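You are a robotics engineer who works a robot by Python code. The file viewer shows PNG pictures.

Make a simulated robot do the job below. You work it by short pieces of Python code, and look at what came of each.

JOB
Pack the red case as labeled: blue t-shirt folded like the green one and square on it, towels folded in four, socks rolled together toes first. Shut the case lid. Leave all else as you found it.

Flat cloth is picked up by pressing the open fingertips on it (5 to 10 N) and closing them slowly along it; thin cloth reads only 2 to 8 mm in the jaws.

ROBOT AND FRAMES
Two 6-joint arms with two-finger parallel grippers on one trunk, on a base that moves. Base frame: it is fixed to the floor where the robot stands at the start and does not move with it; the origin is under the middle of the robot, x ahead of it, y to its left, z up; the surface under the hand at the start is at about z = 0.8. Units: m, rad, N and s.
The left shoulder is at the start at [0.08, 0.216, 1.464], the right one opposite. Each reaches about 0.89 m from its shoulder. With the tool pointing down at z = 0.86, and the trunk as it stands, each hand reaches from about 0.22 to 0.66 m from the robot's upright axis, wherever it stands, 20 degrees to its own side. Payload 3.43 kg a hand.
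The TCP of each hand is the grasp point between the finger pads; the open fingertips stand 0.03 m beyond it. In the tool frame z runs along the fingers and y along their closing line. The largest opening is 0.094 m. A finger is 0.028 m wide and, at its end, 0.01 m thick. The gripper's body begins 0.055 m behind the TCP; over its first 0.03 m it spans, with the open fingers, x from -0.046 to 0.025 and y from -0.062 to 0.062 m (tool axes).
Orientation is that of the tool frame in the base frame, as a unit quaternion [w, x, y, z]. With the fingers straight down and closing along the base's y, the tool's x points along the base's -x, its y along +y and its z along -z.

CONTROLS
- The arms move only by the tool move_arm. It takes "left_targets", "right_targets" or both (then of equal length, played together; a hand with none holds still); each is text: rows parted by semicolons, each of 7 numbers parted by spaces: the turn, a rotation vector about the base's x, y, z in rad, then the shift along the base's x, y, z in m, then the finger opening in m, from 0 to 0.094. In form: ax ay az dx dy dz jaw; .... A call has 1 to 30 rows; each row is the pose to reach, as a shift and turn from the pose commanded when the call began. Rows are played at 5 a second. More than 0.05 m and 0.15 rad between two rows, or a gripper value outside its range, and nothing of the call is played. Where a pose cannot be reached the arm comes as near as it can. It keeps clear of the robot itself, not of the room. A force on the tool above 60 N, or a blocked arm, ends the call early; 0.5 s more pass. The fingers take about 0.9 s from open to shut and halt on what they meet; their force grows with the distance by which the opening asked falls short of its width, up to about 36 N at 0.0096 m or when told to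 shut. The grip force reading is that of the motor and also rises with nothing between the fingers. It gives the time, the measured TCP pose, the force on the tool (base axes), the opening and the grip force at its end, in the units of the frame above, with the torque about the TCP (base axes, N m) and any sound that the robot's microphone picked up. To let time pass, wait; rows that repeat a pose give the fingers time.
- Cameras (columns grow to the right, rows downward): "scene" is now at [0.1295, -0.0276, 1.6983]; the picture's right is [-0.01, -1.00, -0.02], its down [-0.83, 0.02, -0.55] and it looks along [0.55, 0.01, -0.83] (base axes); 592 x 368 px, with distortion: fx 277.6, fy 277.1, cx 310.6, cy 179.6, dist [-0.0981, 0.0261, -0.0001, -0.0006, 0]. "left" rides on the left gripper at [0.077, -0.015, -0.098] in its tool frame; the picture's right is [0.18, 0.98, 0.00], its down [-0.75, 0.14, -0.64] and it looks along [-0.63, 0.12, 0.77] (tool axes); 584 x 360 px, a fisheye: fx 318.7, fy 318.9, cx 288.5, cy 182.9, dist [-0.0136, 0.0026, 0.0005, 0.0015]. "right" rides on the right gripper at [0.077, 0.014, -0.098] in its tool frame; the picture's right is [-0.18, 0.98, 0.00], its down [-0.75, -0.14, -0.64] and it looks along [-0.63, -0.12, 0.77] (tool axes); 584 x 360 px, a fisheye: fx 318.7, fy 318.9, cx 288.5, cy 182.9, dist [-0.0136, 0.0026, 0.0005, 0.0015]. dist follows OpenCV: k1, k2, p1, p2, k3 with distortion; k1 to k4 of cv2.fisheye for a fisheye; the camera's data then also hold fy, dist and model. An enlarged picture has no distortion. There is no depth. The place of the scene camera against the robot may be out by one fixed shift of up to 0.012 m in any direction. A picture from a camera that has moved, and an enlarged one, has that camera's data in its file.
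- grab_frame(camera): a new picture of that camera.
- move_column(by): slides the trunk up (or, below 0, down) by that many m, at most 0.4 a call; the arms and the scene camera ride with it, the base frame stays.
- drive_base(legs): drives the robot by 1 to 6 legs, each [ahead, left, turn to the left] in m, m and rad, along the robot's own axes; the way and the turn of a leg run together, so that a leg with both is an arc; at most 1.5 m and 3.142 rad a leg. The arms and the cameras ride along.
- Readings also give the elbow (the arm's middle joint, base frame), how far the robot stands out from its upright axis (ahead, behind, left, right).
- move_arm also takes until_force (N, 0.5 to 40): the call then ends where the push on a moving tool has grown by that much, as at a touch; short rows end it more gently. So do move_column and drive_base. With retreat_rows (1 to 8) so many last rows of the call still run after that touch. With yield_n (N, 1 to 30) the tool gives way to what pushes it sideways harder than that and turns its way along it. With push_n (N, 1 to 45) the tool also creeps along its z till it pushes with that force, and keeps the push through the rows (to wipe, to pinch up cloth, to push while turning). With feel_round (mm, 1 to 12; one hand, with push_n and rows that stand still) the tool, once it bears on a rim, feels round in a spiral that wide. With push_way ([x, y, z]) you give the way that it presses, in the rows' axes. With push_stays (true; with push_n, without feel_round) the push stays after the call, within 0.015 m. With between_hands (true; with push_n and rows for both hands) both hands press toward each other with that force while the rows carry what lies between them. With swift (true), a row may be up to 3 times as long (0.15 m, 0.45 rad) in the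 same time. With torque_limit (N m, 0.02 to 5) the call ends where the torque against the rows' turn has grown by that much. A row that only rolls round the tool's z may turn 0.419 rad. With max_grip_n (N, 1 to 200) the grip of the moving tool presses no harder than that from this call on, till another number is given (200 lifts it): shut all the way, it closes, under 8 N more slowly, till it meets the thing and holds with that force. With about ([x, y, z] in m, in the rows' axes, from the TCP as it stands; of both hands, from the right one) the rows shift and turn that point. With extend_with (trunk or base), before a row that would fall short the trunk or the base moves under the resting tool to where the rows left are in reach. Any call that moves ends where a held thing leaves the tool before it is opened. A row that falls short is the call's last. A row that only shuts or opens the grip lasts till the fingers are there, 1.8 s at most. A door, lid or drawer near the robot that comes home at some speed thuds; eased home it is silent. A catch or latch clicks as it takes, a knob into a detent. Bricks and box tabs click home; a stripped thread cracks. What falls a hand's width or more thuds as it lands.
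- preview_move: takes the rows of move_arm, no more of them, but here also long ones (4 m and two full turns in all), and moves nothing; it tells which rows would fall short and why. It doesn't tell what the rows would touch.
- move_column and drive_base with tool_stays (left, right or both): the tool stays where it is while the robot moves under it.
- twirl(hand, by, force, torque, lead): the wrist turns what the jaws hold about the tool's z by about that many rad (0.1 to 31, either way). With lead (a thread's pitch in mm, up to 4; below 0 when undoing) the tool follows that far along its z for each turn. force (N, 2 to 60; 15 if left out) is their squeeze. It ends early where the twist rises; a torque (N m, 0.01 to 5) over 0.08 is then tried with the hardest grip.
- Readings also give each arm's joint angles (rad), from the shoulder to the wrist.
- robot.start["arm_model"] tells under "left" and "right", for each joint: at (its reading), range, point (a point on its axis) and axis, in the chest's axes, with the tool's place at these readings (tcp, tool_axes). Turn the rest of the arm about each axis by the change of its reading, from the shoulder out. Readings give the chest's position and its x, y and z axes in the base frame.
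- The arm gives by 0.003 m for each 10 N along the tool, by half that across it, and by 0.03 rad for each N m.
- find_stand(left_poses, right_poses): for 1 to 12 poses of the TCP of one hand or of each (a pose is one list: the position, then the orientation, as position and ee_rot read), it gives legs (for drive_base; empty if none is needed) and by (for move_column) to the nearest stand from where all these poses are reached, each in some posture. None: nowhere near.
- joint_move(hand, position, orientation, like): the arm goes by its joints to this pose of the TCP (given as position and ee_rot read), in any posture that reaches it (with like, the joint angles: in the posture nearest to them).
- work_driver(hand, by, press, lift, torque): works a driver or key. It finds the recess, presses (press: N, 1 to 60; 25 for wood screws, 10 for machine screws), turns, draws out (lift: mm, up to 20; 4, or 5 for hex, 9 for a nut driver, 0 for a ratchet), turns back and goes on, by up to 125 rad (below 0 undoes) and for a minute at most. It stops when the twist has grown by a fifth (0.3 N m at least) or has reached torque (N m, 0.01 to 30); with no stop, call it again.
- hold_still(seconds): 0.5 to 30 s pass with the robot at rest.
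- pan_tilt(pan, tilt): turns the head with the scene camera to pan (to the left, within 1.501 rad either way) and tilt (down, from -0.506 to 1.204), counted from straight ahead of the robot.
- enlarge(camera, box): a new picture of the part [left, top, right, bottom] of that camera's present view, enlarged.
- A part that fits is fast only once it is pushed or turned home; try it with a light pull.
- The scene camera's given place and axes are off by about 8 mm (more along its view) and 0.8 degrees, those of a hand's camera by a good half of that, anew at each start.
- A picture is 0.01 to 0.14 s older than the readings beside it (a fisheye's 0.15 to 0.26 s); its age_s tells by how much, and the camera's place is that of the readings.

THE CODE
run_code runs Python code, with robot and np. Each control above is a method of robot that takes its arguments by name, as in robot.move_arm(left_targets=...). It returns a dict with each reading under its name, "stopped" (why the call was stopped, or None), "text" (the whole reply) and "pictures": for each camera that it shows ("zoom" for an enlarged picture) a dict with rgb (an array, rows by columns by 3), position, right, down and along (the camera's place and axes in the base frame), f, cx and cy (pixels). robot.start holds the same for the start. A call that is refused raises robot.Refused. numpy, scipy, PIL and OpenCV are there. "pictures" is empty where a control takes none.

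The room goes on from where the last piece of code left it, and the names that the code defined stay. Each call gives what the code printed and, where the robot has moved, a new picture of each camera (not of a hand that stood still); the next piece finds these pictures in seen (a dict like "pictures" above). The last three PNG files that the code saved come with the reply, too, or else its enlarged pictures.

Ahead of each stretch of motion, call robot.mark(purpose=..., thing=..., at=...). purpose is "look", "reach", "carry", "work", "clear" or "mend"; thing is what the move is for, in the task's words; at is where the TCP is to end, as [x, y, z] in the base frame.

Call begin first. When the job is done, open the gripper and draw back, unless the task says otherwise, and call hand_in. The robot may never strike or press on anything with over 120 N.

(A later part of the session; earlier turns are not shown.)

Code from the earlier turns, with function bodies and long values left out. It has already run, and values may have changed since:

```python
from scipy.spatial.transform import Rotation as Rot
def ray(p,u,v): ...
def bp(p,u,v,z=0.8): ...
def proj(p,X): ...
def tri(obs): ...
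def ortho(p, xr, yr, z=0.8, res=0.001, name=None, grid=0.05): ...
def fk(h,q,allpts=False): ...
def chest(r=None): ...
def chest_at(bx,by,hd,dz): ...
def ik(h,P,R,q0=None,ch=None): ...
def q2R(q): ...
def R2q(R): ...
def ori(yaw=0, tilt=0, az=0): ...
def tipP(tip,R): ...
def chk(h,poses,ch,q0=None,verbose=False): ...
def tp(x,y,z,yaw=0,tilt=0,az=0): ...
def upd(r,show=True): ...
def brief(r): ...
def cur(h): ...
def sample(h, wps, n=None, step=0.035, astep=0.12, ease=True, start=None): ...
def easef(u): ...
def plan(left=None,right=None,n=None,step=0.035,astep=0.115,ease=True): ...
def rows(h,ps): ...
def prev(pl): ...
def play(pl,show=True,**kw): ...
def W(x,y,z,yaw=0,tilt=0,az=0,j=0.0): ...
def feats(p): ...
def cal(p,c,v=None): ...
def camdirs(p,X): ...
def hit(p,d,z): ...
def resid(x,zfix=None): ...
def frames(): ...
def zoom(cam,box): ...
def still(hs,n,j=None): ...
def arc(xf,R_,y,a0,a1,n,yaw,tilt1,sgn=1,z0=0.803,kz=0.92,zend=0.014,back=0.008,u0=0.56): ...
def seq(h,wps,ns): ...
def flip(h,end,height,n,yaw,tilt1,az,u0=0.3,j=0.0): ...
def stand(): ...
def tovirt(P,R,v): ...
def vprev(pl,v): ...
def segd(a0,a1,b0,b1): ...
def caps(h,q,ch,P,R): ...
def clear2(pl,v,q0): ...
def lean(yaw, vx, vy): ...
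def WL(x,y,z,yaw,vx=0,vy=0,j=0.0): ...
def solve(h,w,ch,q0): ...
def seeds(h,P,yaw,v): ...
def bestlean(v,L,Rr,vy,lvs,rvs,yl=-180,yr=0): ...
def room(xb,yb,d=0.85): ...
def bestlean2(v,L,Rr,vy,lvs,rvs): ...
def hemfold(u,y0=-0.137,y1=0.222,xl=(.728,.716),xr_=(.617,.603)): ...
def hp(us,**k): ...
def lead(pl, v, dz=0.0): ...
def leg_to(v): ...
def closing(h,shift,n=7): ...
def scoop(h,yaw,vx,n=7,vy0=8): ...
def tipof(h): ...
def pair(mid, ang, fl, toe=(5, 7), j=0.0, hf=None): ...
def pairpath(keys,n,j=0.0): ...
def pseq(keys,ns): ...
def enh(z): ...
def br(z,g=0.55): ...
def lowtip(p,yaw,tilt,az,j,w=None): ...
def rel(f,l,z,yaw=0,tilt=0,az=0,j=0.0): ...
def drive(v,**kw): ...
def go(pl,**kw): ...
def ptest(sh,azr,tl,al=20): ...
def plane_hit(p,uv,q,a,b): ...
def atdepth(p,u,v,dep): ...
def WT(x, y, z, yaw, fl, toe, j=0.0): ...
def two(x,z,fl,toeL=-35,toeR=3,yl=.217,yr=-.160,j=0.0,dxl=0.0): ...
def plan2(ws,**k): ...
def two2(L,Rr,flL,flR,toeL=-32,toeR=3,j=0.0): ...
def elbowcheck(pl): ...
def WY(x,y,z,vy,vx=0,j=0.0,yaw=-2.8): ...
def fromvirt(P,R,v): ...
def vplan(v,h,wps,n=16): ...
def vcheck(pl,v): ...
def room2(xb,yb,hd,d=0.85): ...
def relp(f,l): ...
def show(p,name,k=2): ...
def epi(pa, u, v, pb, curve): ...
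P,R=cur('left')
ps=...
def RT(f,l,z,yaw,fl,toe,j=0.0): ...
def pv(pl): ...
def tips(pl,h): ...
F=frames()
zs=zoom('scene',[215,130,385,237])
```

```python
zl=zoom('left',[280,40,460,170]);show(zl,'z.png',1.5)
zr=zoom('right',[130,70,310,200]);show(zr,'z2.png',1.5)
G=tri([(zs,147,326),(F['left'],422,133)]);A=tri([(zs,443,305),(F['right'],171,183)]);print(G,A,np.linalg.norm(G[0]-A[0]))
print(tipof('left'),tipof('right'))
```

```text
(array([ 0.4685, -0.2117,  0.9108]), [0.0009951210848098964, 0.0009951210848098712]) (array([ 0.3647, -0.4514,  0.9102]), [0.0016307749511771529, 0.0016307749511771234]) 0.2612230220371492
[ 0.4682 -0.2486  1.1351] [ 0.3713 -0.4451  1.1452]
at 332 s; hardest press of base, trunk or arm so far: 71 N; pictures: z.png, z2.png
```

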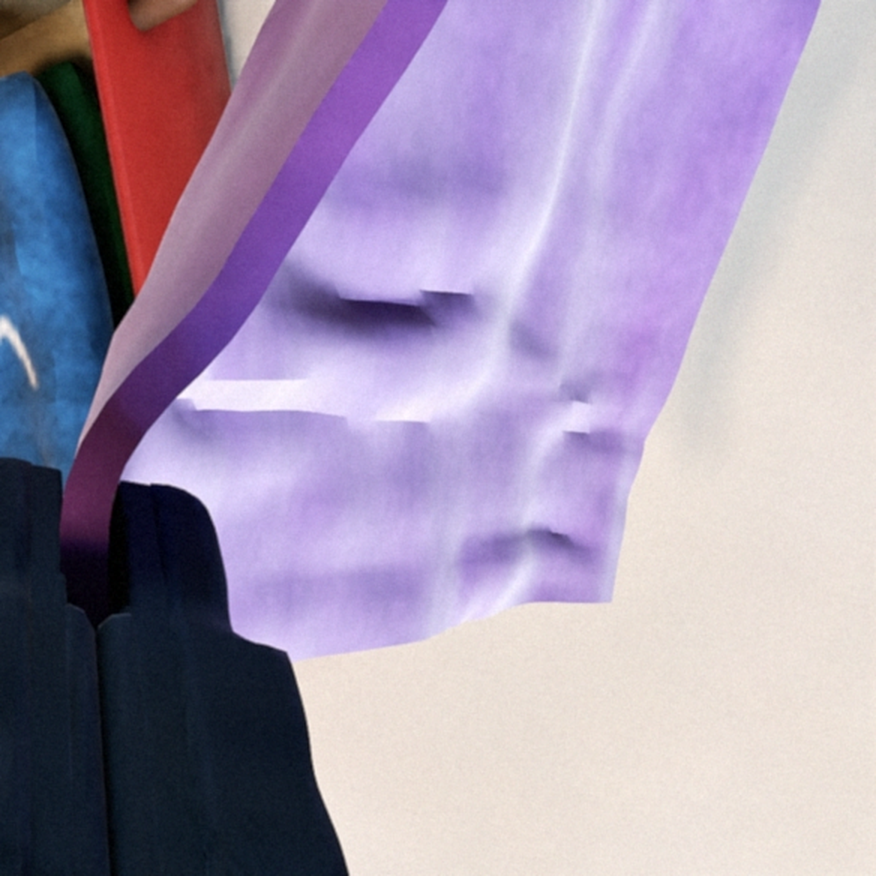

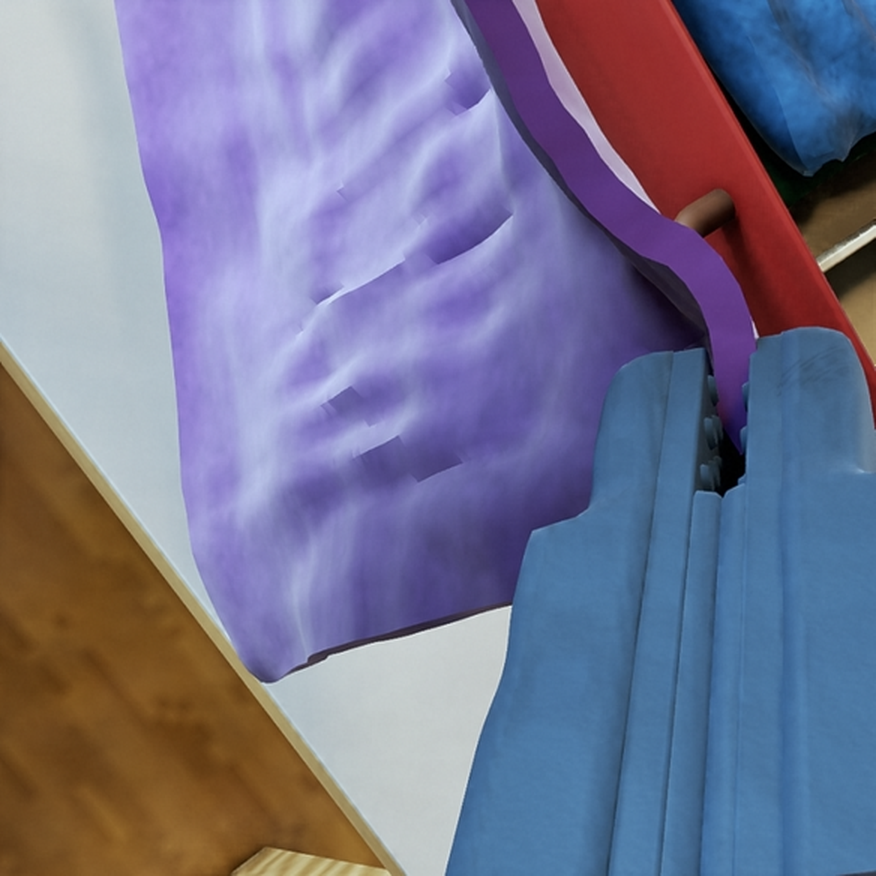

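```python
def PW(x,z,fl,toeL=-12,toeR=38,hw=0.114,yc=0.0,j=0.0,dzr=0.008,dxr=0.0):
    return {'left':WT(x,yc+hw,z,90,fl,toeL,j),'right':WT(x+dxr,yc-hw,z+dzr,-90,fl,toeR,j)}
v=(0.0,0.0,0.0,-0.039)
ws=[PW(0.505,1.04,35),PW(0.56,0.99,30),PW(0.655,0.915,25),PW(0.62,0.89,40),PW(0.54,0.83,52)]
pl={h:vplan(v,h,[w[h] for w in ws],24)[h] for h in ['left','right']}
print(vcheck(pl,v))
robot.mark(purpose='carry',thing='purple towel to the free middle of the table',at=[0.48,0.11,1.16])
drive(v[:3])
```

```text
([], 'every row is in reach')
t=334.6 stop=None
 l p=[0.4809 0.1172 1.1573] tip=[0.4998 0.1109 1.1349] F=[3.4, 1.5, -1.5] w=0.0044 g=36.7 q=[-0.14  0.05  0.    2.5   0.13 -1.82  1.72]
 r p=[ 0.4847 -0.1263  1.1633] tip=[ 0.5    -0.1078  1.1453] F=[-1.7, -2.9, 0.8] w=0.0026 g=36.2 q=[ 0.06  0.06  0.    2.4   0.71 -1.74  1.65]
  > hardest press of base, trunk or arm so far: 71 N
  > stops so far: 2
stand [ 0.0023 -0.0042 -0.001  -0.0387]
at 335 s; hardest press of base, trunk or arm so far: 71 N; pictures: scene, right, left
```

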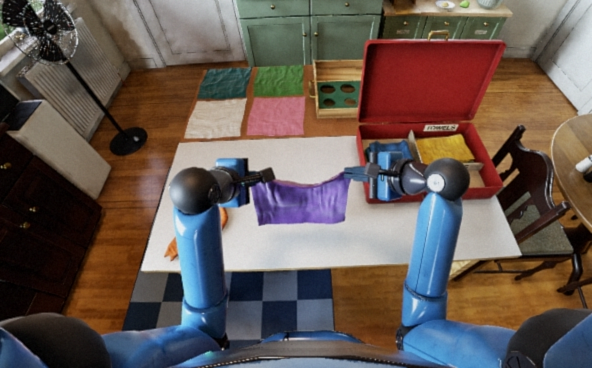

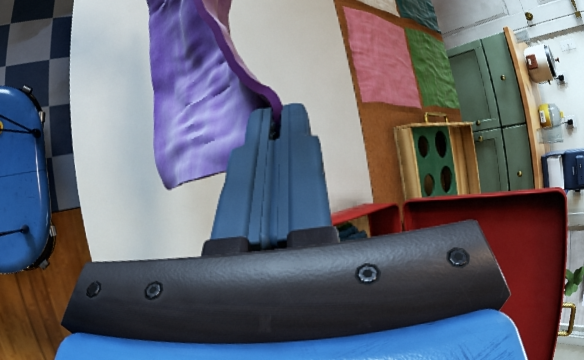

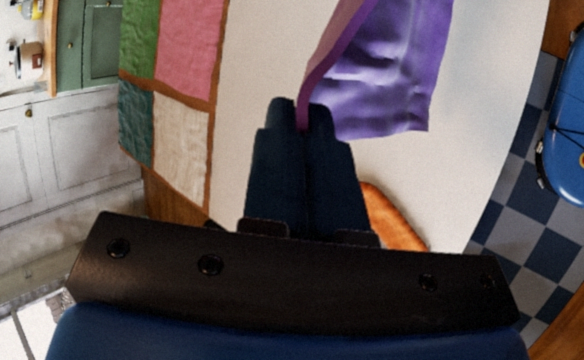

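```python
robot.mark(purpose='work',thing='purple towel: lay its lower half on the table',at=[0.63,0.12,0.94])
ws=[PW(0.492,1.05,36),PW(0.53,1.017,33),PW(0.59,0.97,29),PW(0.655,0.915,26)]
go(plan2(ws,n=16))
F=frames()
zs=zoom('scene',[215,130,385,237]);show(zs,'z2.png')
ortho(F['scene'],(0.42,0.74),(-0.2,0.2),z=0.804,res=0.0004,name='o.png',grid=0.05);
```

```text
t=340.6 stop=None
 l p=[0.6412 0.117  0.9426] tip=[0.6541 0.1109 0.9162] F=[1.6, 0.4, -0.9] w=0.0044 g=36.2 q=[-0.08  0.31  0.    1.48  0.19 -1.31  1.6 ]
 r p=[ 0.644  -0.1347  0.9446] tip=[ 0.6545 -0.1161  0.9235] F=[-1.6, -2.8, 0.8] w=0.0026 g=36.2 q=[ 0.06  0.36  0.    1.31  0.7  -1.32  1.3 ]
  > left joints allow a turn about the tool's z of: [4.538, -1.396]
  > right joints allow a turn about the tool's z of: [1.745, -4.189]
  > hardest press of base, trunk or arm so far: 71 N
  > stops so far: 2
at 341 s; hardest press of base, trunk or arm so far: 71 N; pictures: scene, right, left, z2.png, o.png
```

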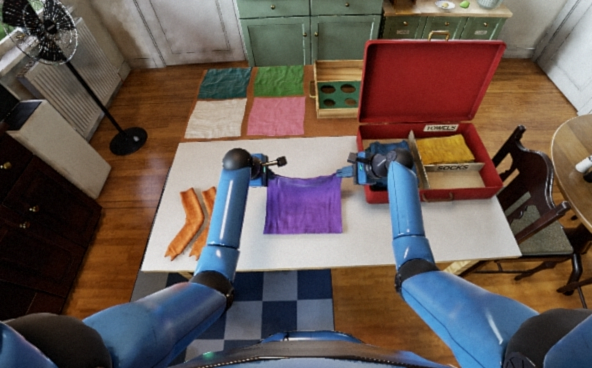

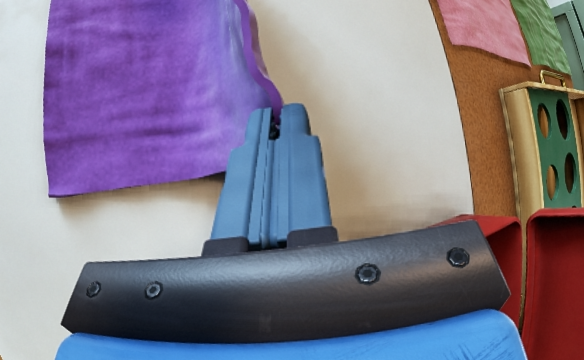

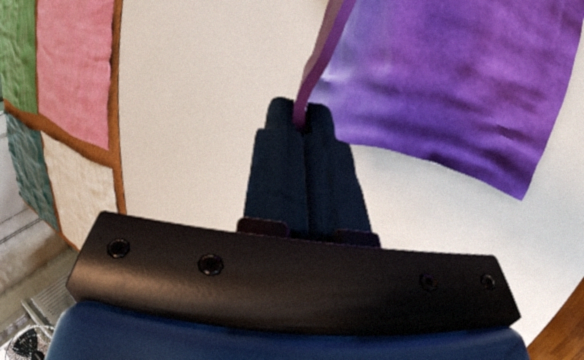

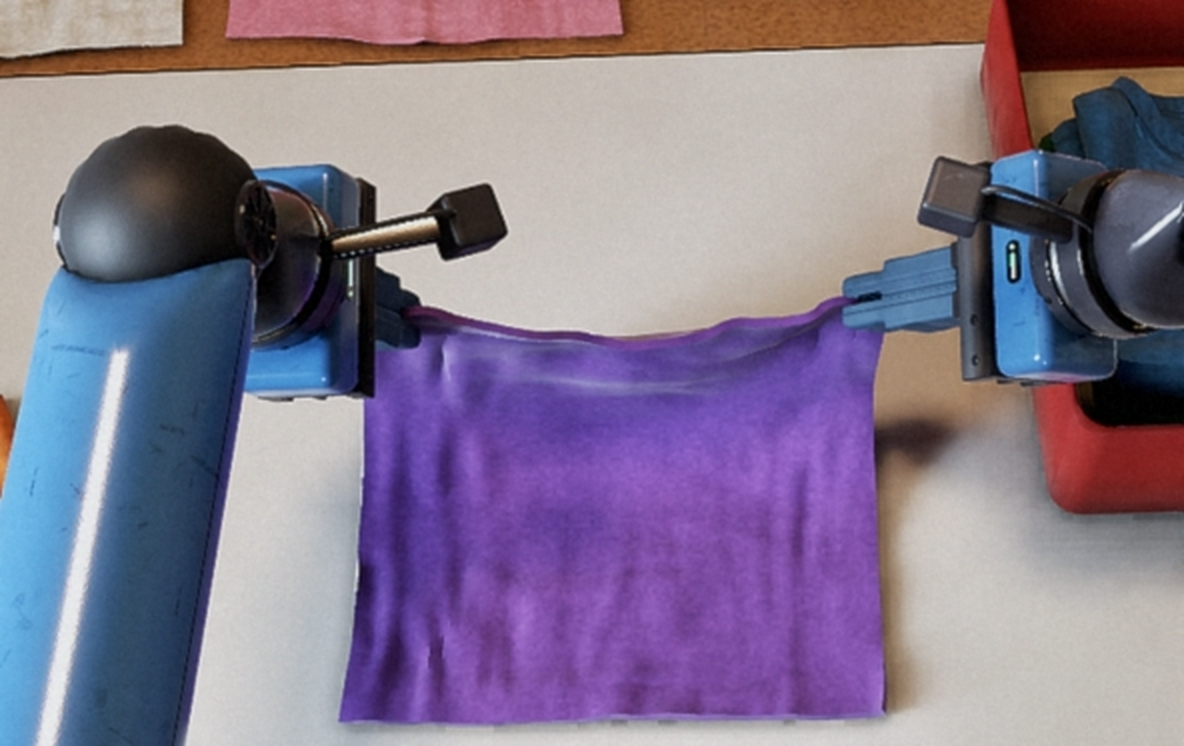

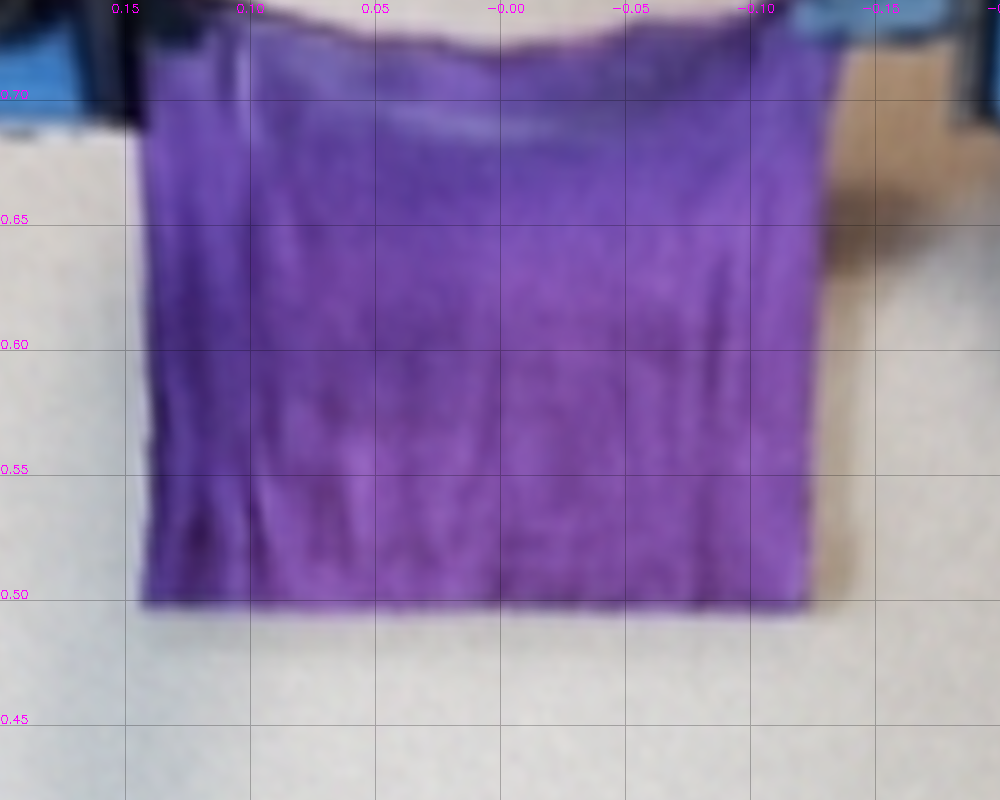

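```python
print(bp(F['left'],521,199,0.804),bp(F['right'],49,196,0.804))
robot.mark(purpose='work',thing='purple towel: fold in half',at=[0.5,0.12,0.846])
ws=[PW(0.615,0.903,32,yc=0.002),PW(0.565,0.868,39,toeR=35,yc=0.003,dzr=0.004,dxr=-0.004),PW(0.520,0.825,43,toeR=32,yc=0.003,dzr=0.0,dxr=-0.009)]
go(plan2(ws,n=11))
F=frames()
zs=zoom('scene',[235,160,375,248]);show(zs,'z2.png')
show(F['left'],'l.png');show(F['right'],'r.png')
```

```text
[0.4923 0.1426 0.804 ] [ 0.4891 -0.1221  0.804 ]
t=344.1 stop=None
 l p=[0.4998 0.1235 0.8472] tip=[0.5198 0.1174 0.8257] F=[1.3, 0.9, -0.8] w=0.0044 g=36.2 q=[-0.12 -0.2   0.    1.66  0.21 -0.7   1.52]
 r p=[ 0.4933 -0.1277  0.8436] tip=[ 0.5107 -0.1118  0.825 ] F=[-1.1, -3.4, 1.5] w=0.0026 g=35.8 q=[ 0.01 -0.16  0.    1.57  0.79 -0.84  0.95]
  > left joints allow a turn about the tool's z of: [4.538, -1.396]
  > right joints allow a turn about the tool's z of: [2.094, -3.84]
  > hardest press of base, trunk or arm so far: 71 N
  > stops so far: 2
at 344 s; hardest press of base, trunk or arm so far: 71 N; pictures: scene, right, left, z2.png, l.png, r.png
```

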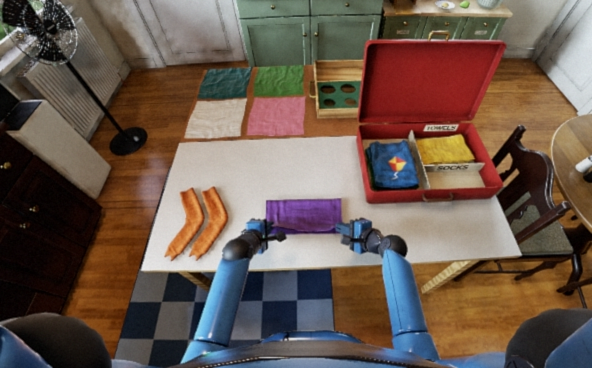

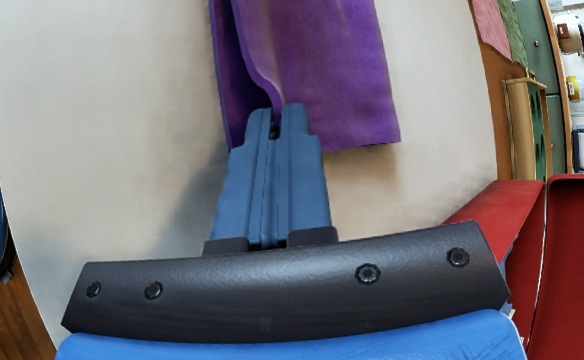

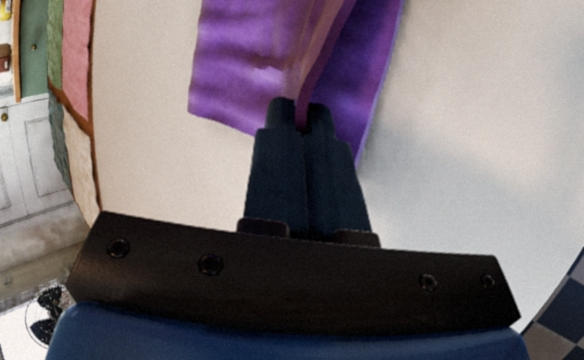

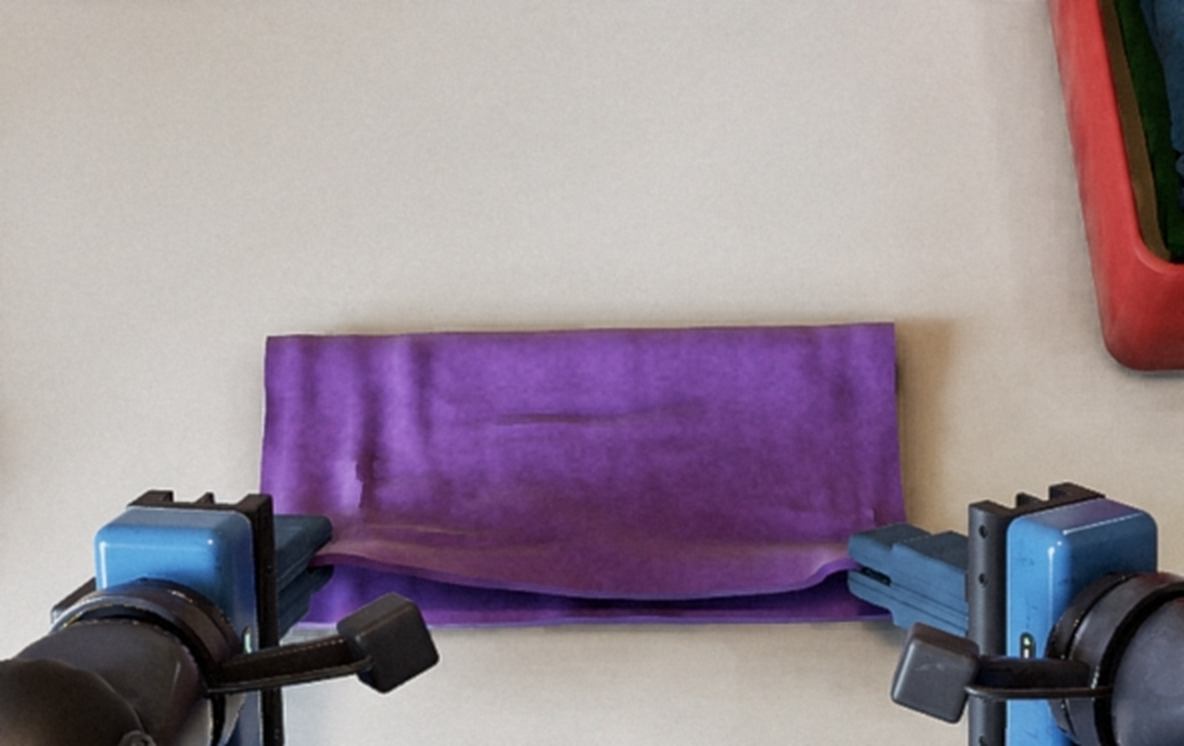

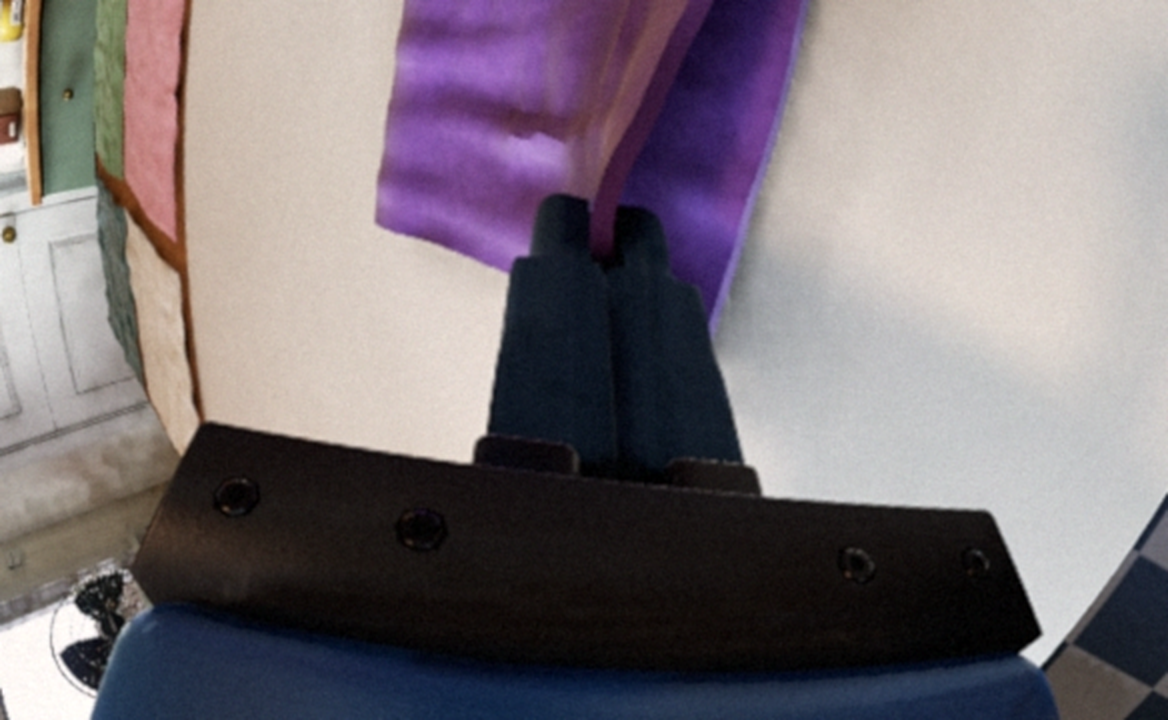

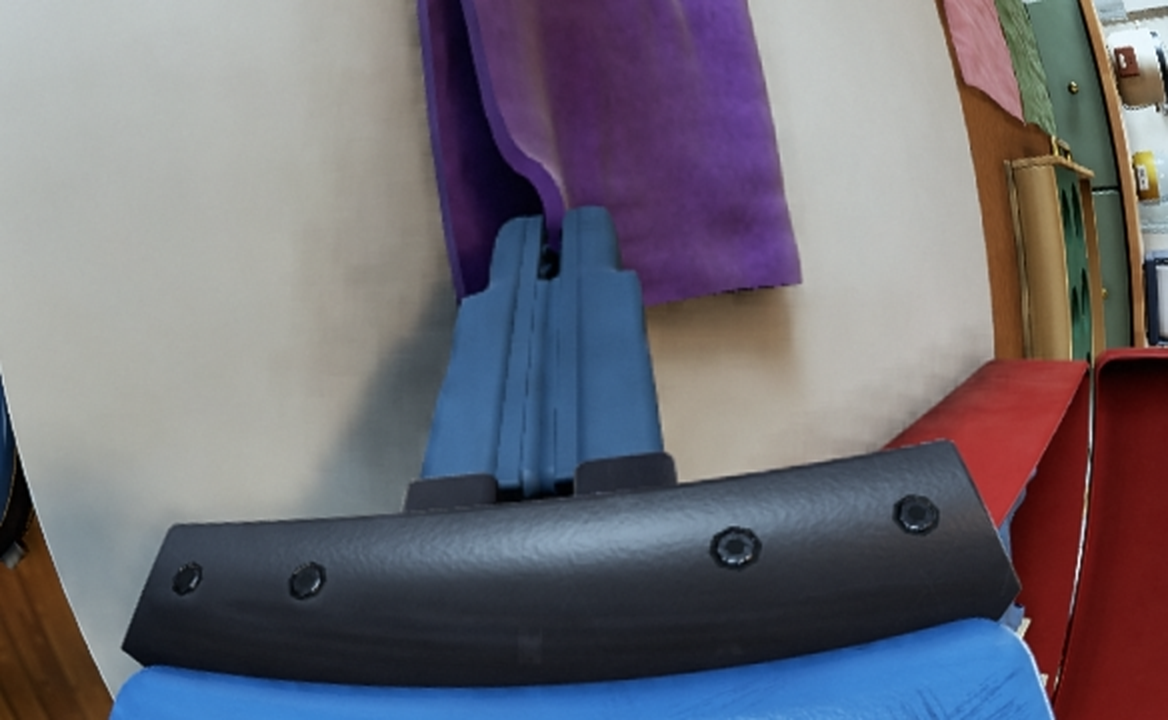

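```python
robot.mark(purpose='clear',thing='purple towel, folded in half',at=[0.45,0.16,0.92])
ps={}
for h,sg in (('left',1),('right',-1)):
    P,R=cur(h)
    ps[h]=[(P+[-0.002,0,0.001],R,0.014),(P+[-0.002,0,0.003],R,0.02),(P+[-0.002,0,0.004],R,0.02),(P+[-0.012,sg*0.004,0.008],R,0.022),(P+[-0.035,sg*0.012,0.018],R,0.024),(P+[-0.05,sg*0.02,0.04],R,0.03)]
go(ps)
pl=plan(left=[WT(0.45,0.2,0.94,70,25,-5,0.05),W(0.44,0.27,0.99,40,15,0,0.06)],right=[WT(0.49,-0.08,0.90,-50,22,16,0.05),W(0.557,0.009,0.87,0,0,0,0.062)])
print(pv(pl))
print(pv({'right':[W(0.557,0.009,0.806,0,0,0,0.062)]}))
F=frames()
ortho(F['scene'],(0.42,0.74),(-0.2,0.2),z=0.808,res=0.0004,name='o.png',grid=0.05);
```

```text
t=346.4 stop=None
 l p=[0.4499 0.1437 0.8869] tip=[0.4699 0.1375 0.8654] F=[1.3, 1.3, -1.2] w=0.0303 g=0.0 q=[-0.05 -0.36  0.    1.91  0.26 -0.8   1.44]
 r p=[ 0.4433 -0.1481  0.8836] tip=[ 0.4606 -0.1322  0.865 ] F=[-1.7, -2.4, 0.7] w=0.0296 g=0.1 q=[ 0.1  -0.32  0.    1.83  0.78 -0.97  0.96]
  > left joints allow a turn about the tool's z of: [4.538, -1.396]
  > right joints allow a turn about the tool's z of: [2.094, -3.84]
  > hardest press of base, trunk or arm so far: 71 N
  > stops so far: 2
([], 'every row is in reach')
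([], 'every row is in reach')
at 346 s; hardest press of base, trunk or arm so far: 71 N; pictures: scene, right, left, o.png
```

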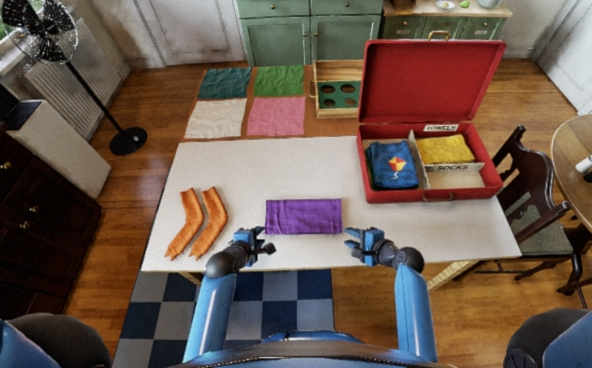

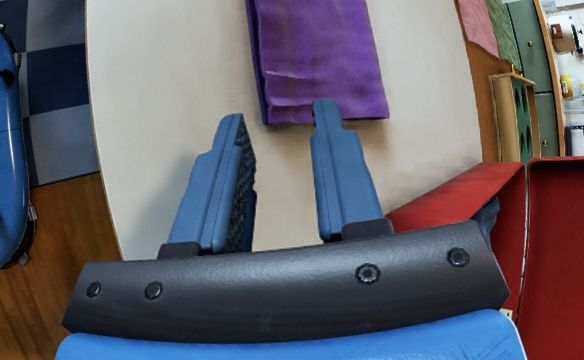

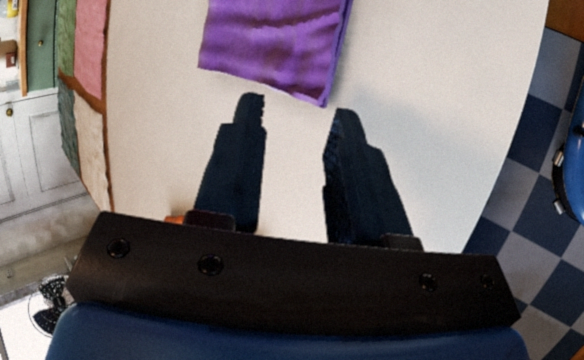

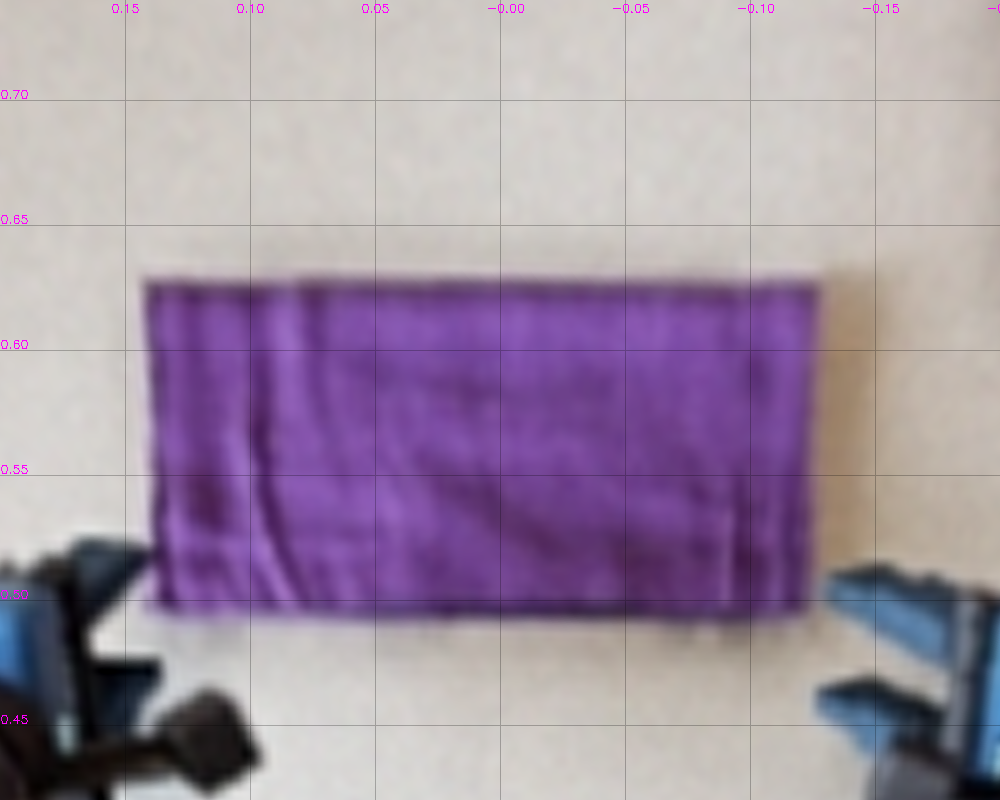

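```python
robot.mark(purpose='reach',thing='middle of the folded purple towel',at=[0.556,0.009,0.838])
go(plan(left=[WT(0.45,0.2,0.94,70,25,-5,0.05),W(0.44,0.27,0.99,40,15,0,0.06)],right=[WT(0.495,-0.075,0.89,-50,22,16,0.05),W(0.553,0.005,0.865,-3,1,0,0.062),W(0.556,0.009,0.822,0,0,0,0.062)]))
F=frames()
ortho(F['right'],(0.46,0.66),(-0.16,0.18),z=0.808,res=0.0004,name='o.png',grid=0.02);
```

```text
t=350.4 stop=None
 l p=[0.4315 0.2704 1.0193] tip=[0.4392 0.2704 0.9903] F=[1.6, 0.4, -1.2] w=0.0596 g=0.0 q=[ 0.26 -0.06  0.    2.24  0.09 -1.92  0.48]
 r p=[0.5561 0.0105 0.8521] tip=[0.5562 0.0105 0.8221] F=[-0.7, -1.8, 1.1] w=0.0629 g=0.0 q=[-0.48  0.52  0.    0.94 -0.02 -1.46  0.49]
  > left joints allow a turn about the tool's z of: [3.491, -2.443]
  > right joints allow a turn about the tool's z of: [2.443, -3.316]
  > hardest press of base, trunk or arm so far: 71 N
  > stops so far: 2
at 350 s; hardest press of base, trunk or arm so far: 71 N; pictures: scene, right, left, o.png
```

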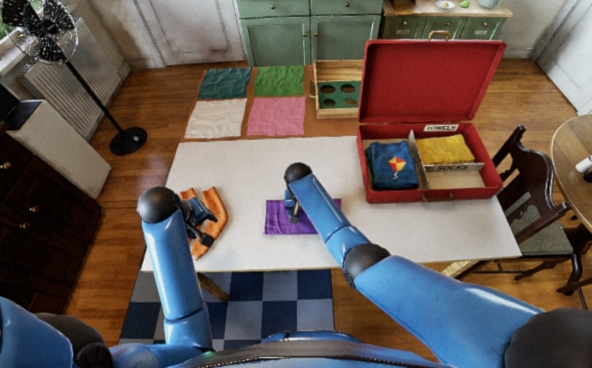

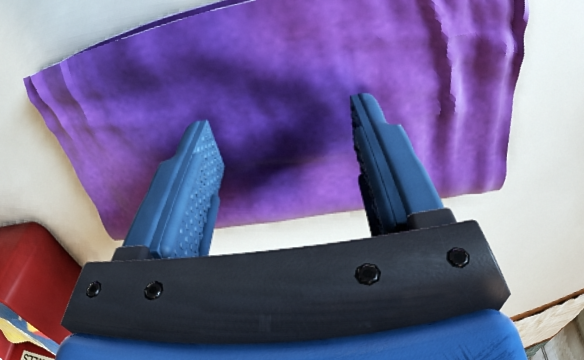

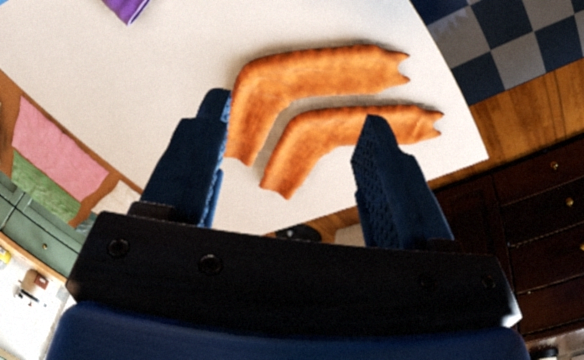

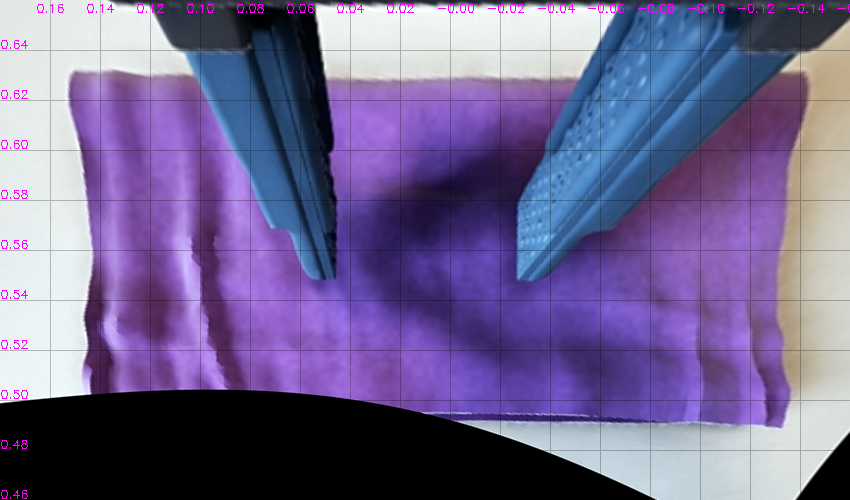

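```python
robot.mark(purpose='work',thing='pinch up the middle of the purple towel',at=[0.555,0.008,0.836])
go(plan(right=[W(0.555,0.0075,0.809,0,0,0,0.062)],n=2))
play(still(['right'],5),push_n=8)
play({'right':closing('right',[0,0,0],8)},push_n=8)
F=frames();show(F['right'],'r.png')
```

```text
t=351.9 stop=None
 l p=[0.4312 0.2704 1.0194] tip=[0.4389 0.2704 0.9904] F=[1.6, 0.4, -1.1] w=0.0596 g=0.0 q=[ 0.26 -0.06  0.    2.24  0.09 -1.92  0.48]
 r p=[0.5551 0.007  0.8391] tip=[0.5552 0.0071 0.8091] F=[0.0, -0.9, 2.2] w=0.0618 g=0.1 q=[-0.48  0.53  0.    0.89 -0.02 -1.41  0.48]
  > right joints allow a turn about the tool's z of: [2.443, -3.316]
  > hardest press of base, trunk or arm so far: 71 N
  > stops so far: 2
t=353.2 stop=None
 l p=[0.4305 0.2701 1.0197] tip=[0.4383 0.2701 0.9907] F=[1.5, 0.5, -1.1] w=0.0596 g=0.1 q=[ 0.26 -0.06  0.    2.24  0.09 -1.92  0.48]
 r p=[0.5553 0.0072 0.8364] tip=[0.5554 0.0073 0.8064] F=[-2.1, -2.2, 8.9] w=0.0618 g=0.1 q=[-0.48  0.54  0.    0.86 -0.02 -1.4   0.48]
  > right joints allow a turn about the tool's z of: [2.443, -3.316]
  > hardest press of base, trunk or arm so far: 71 N
  > stops so far: 2
t=356.9 stop=None
 l p=[0.4309 0.27   1.0196] tip=[0.4386 0.27   0.9906] F=[0.9, 1.0, -1.2] w=0.0596 g=0.0 q=[ 0.26 -0.06  0.    2.24  0.09 -1.92  0.48]
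 r p=[0.5559 0.0072 0.8368] tip=[0.556  0.0073 0.8068] F=[0.2, -1.5, 7.2] w=0.0089 g=36.0 q=[-0.48  0.54  0.    0.86 -0.02 -1.4   0.48]
  > right joints allow a turn about the tool's z of: [2.443, -3.316]
  > hardest press of base, trunk or arm so far: 71 N
  > stops so far: 2
at 357 s; hardest press of base, trunk or arm so far: 71 N; pictures: scene, right, r.png
```

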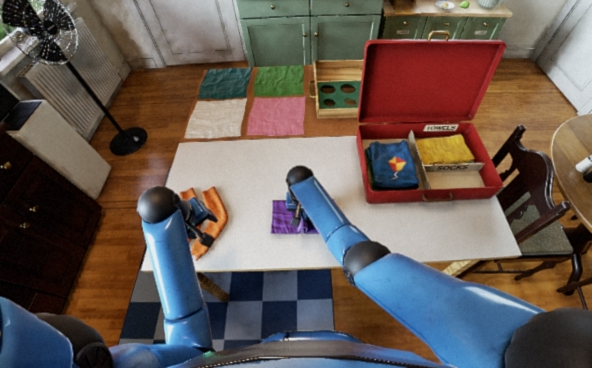

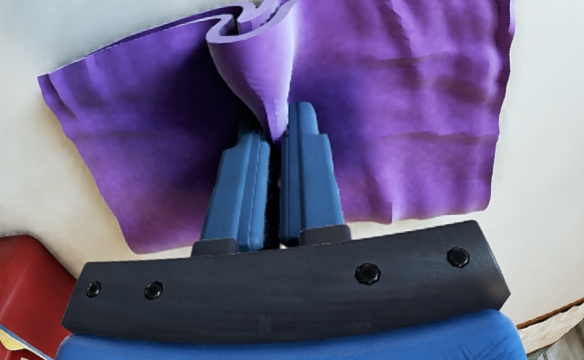

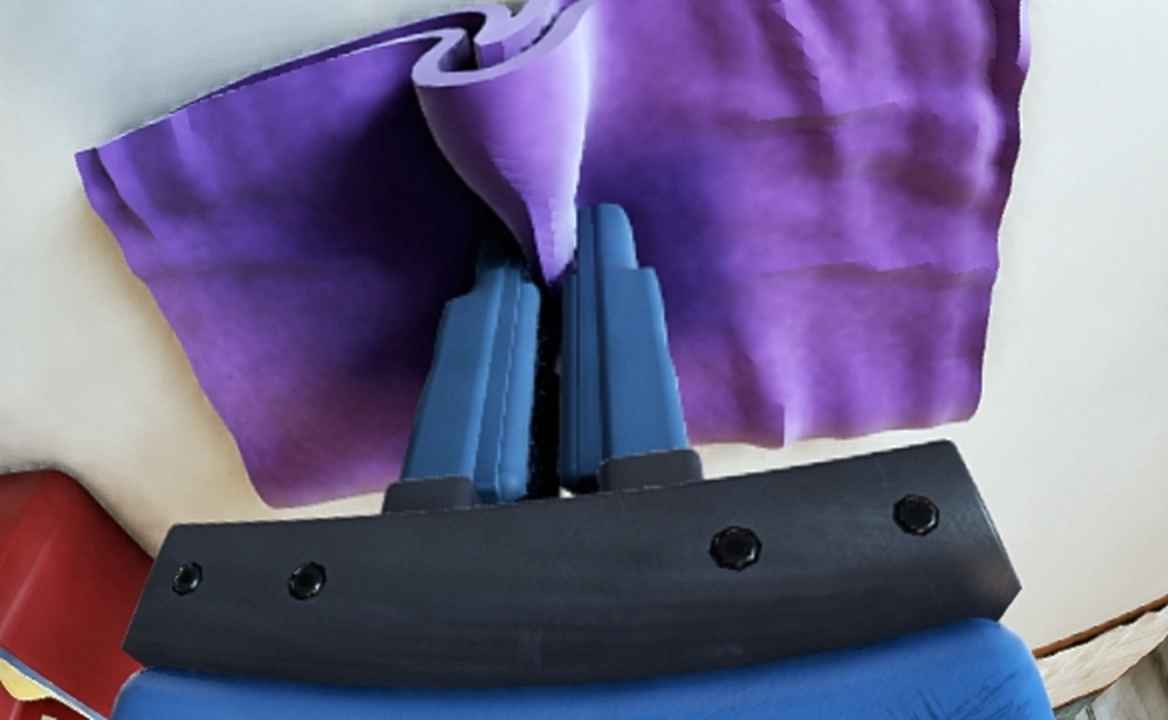

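```python
robot.mark(purpose='carry',thing='purple towel, folded in four, to the TOWELS compartment',at=[0.82,-0.72,1.06])
go(plan(right=[WY(0.555,0.007,0.87,0,0,0.0,0),WY(0.555,-0.02,0.97,0,6,0.0,0),WY(0.58,-0.2,1.04,-8,16,0.0,0)]))
v=(0.19,-0.37,0.0,stand()[3])
for vx in [10,16,22]:
    pl=vplan(v,'right',[WY(0.828,-0.735,1.04,-20,vx+6,0,0),WY(0.828,-0.73,0.965,-25,vx+3,0,0),WY(0.828,-0.62,0.925,-30,vx,0,0),WY(0.828,-0.53,0.85,-35,vx,0,0)],20)
    print(vx,vcheck(pl,v))
F=frames()
zs=zoom('scene',[300,100,460,200]);show(zs,'z2.png')
```

```text
t=359.7 stop=None
 l p=[0.4316 0.2696 1.0193] tip=[0.4393 0.2696 0.9903] F=[0.6, 0.3, -1.4] w=0.0596 g=0.1 q=[ 0.25 -0.06  0.    2.24  0.09 -1.92  0.49]
 r p=[ 0.5711 -0.1977  1.0656] tip=[ 0.5793 -0.2017  1.037 ] F=[0.3, -1.2, -0.1] w=0.0089 g=36.1 q=[-0.16  0.34  0.    1.9  -0.21 -1.97  0.03]
  > right joints allow a turn about the tool's z of: [2.967, -2.967]
  > hardest press of base, trunk or arm so far: 71 N
  > stops so far: 2
10 ([], 'every row is in reach')
16 ([], 'every row is in reach')
22 ([], 'every row is in reach')
at 362 s; hardest press of base, trunk or arm so far: 71 N; pictures: scene, right, z2.png
```

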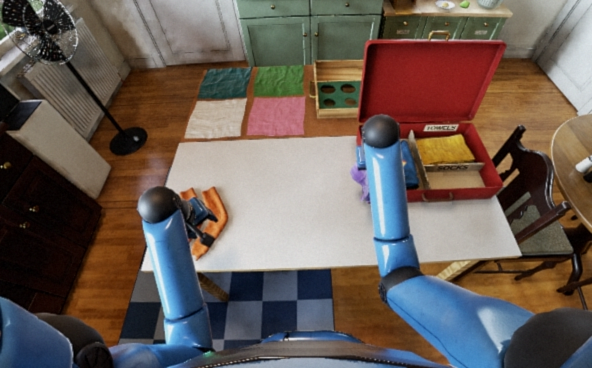

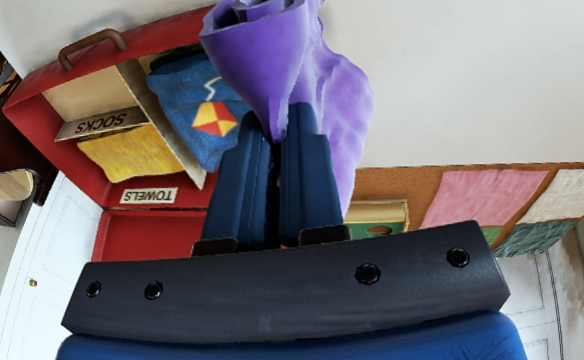

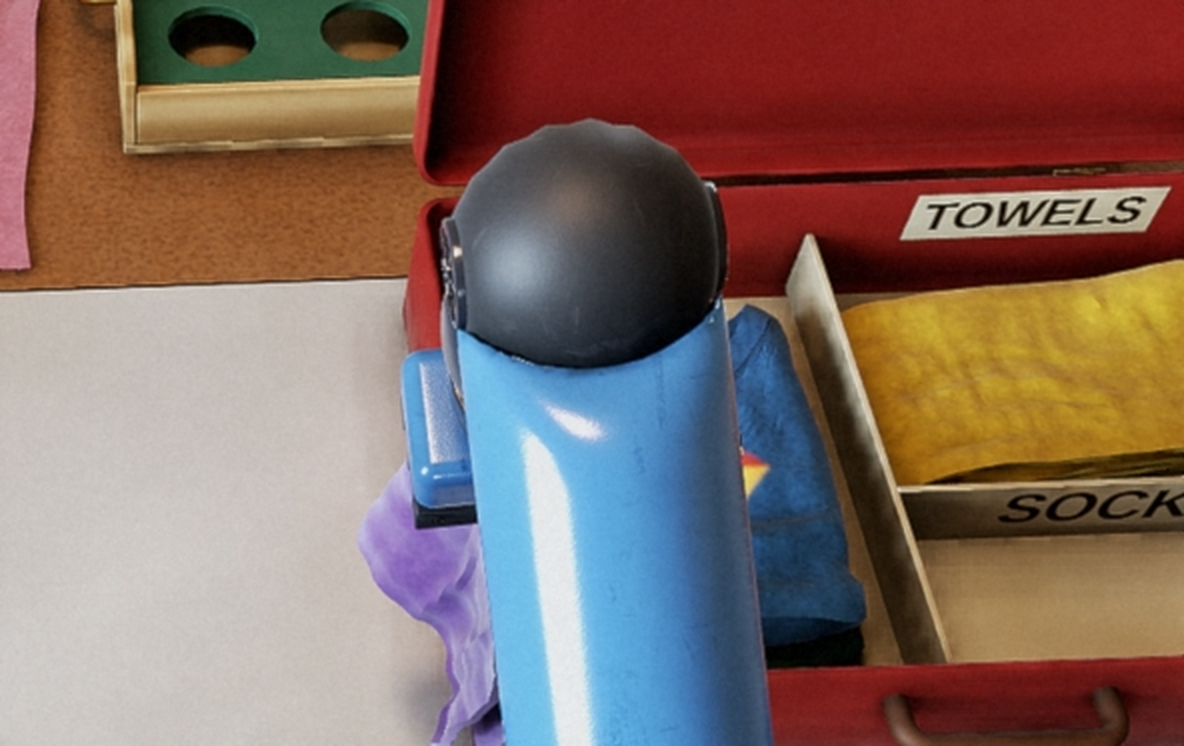

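```python
drive((0.19,-0.365,0.0))
go(plan(right=[WY(0.828,-0.745,1.03,-15,16,0,0)]))
F=frames()
zs=zoom('scene',[350,100,510,200]);show(zs,'z2.png');show(F['right'],'r.png')
```

```text
t=364.9 stop=None
 l p=[ 0.624  -0.0873  1.0161] tip=[ 0.6316 -0.0873  0.9871] F=[0.8, 0.8, -0.2] w=0.0596 g=0.0 q=[ 0.19 -0.04  0.    2.23  0.05 -1.94  0.53]
 r p=[ 0.7624 -0.5544  1.0624] tip=[ 0.7705 -0.5585  1.0338] F=[0.6, -1.1, -0.8] w=0.0089 g=35.9 q=[-0.11  0.35  0.    1.86 -0.18 -1.95  0.  ]
  > hardest press of base, trunk or arm so far: 71 N
  > stops so far: 2
stand [ 0.1867 -0.3603 -0.004  -0.0424]
t=368.0 stop=None
 l p=[ 0.6203 -0.0888  1.0181] tip=[ 0.628  -0.0888  0.9891] F=[0.5, 0.4, -0.2] w=0.0596 g=0.0 q=[ 0.19 -0.04  0.    2.23  0.05 -1.94  0.53]
 r p=[ 0.8168 -0.7396  1.0605] tip=[ 0.8251 -0.747   1.0327] F=[0.1, -0.8, -0.4] w=0.0089 g=36.2 q=[ 0.22  0.51  0.    1.58 -0.18 -1.75 -0.33]
  > right joints allow a turn about the tool's z of: [3.316, -2.618]
  > hardest press of base, trunk or arm so far: 71 N
  > stops so far: 2
at 370 s; hardest press of base, trunk or arm so far: 71 N; pictures: scene, right, left, z2.png, r.png
```

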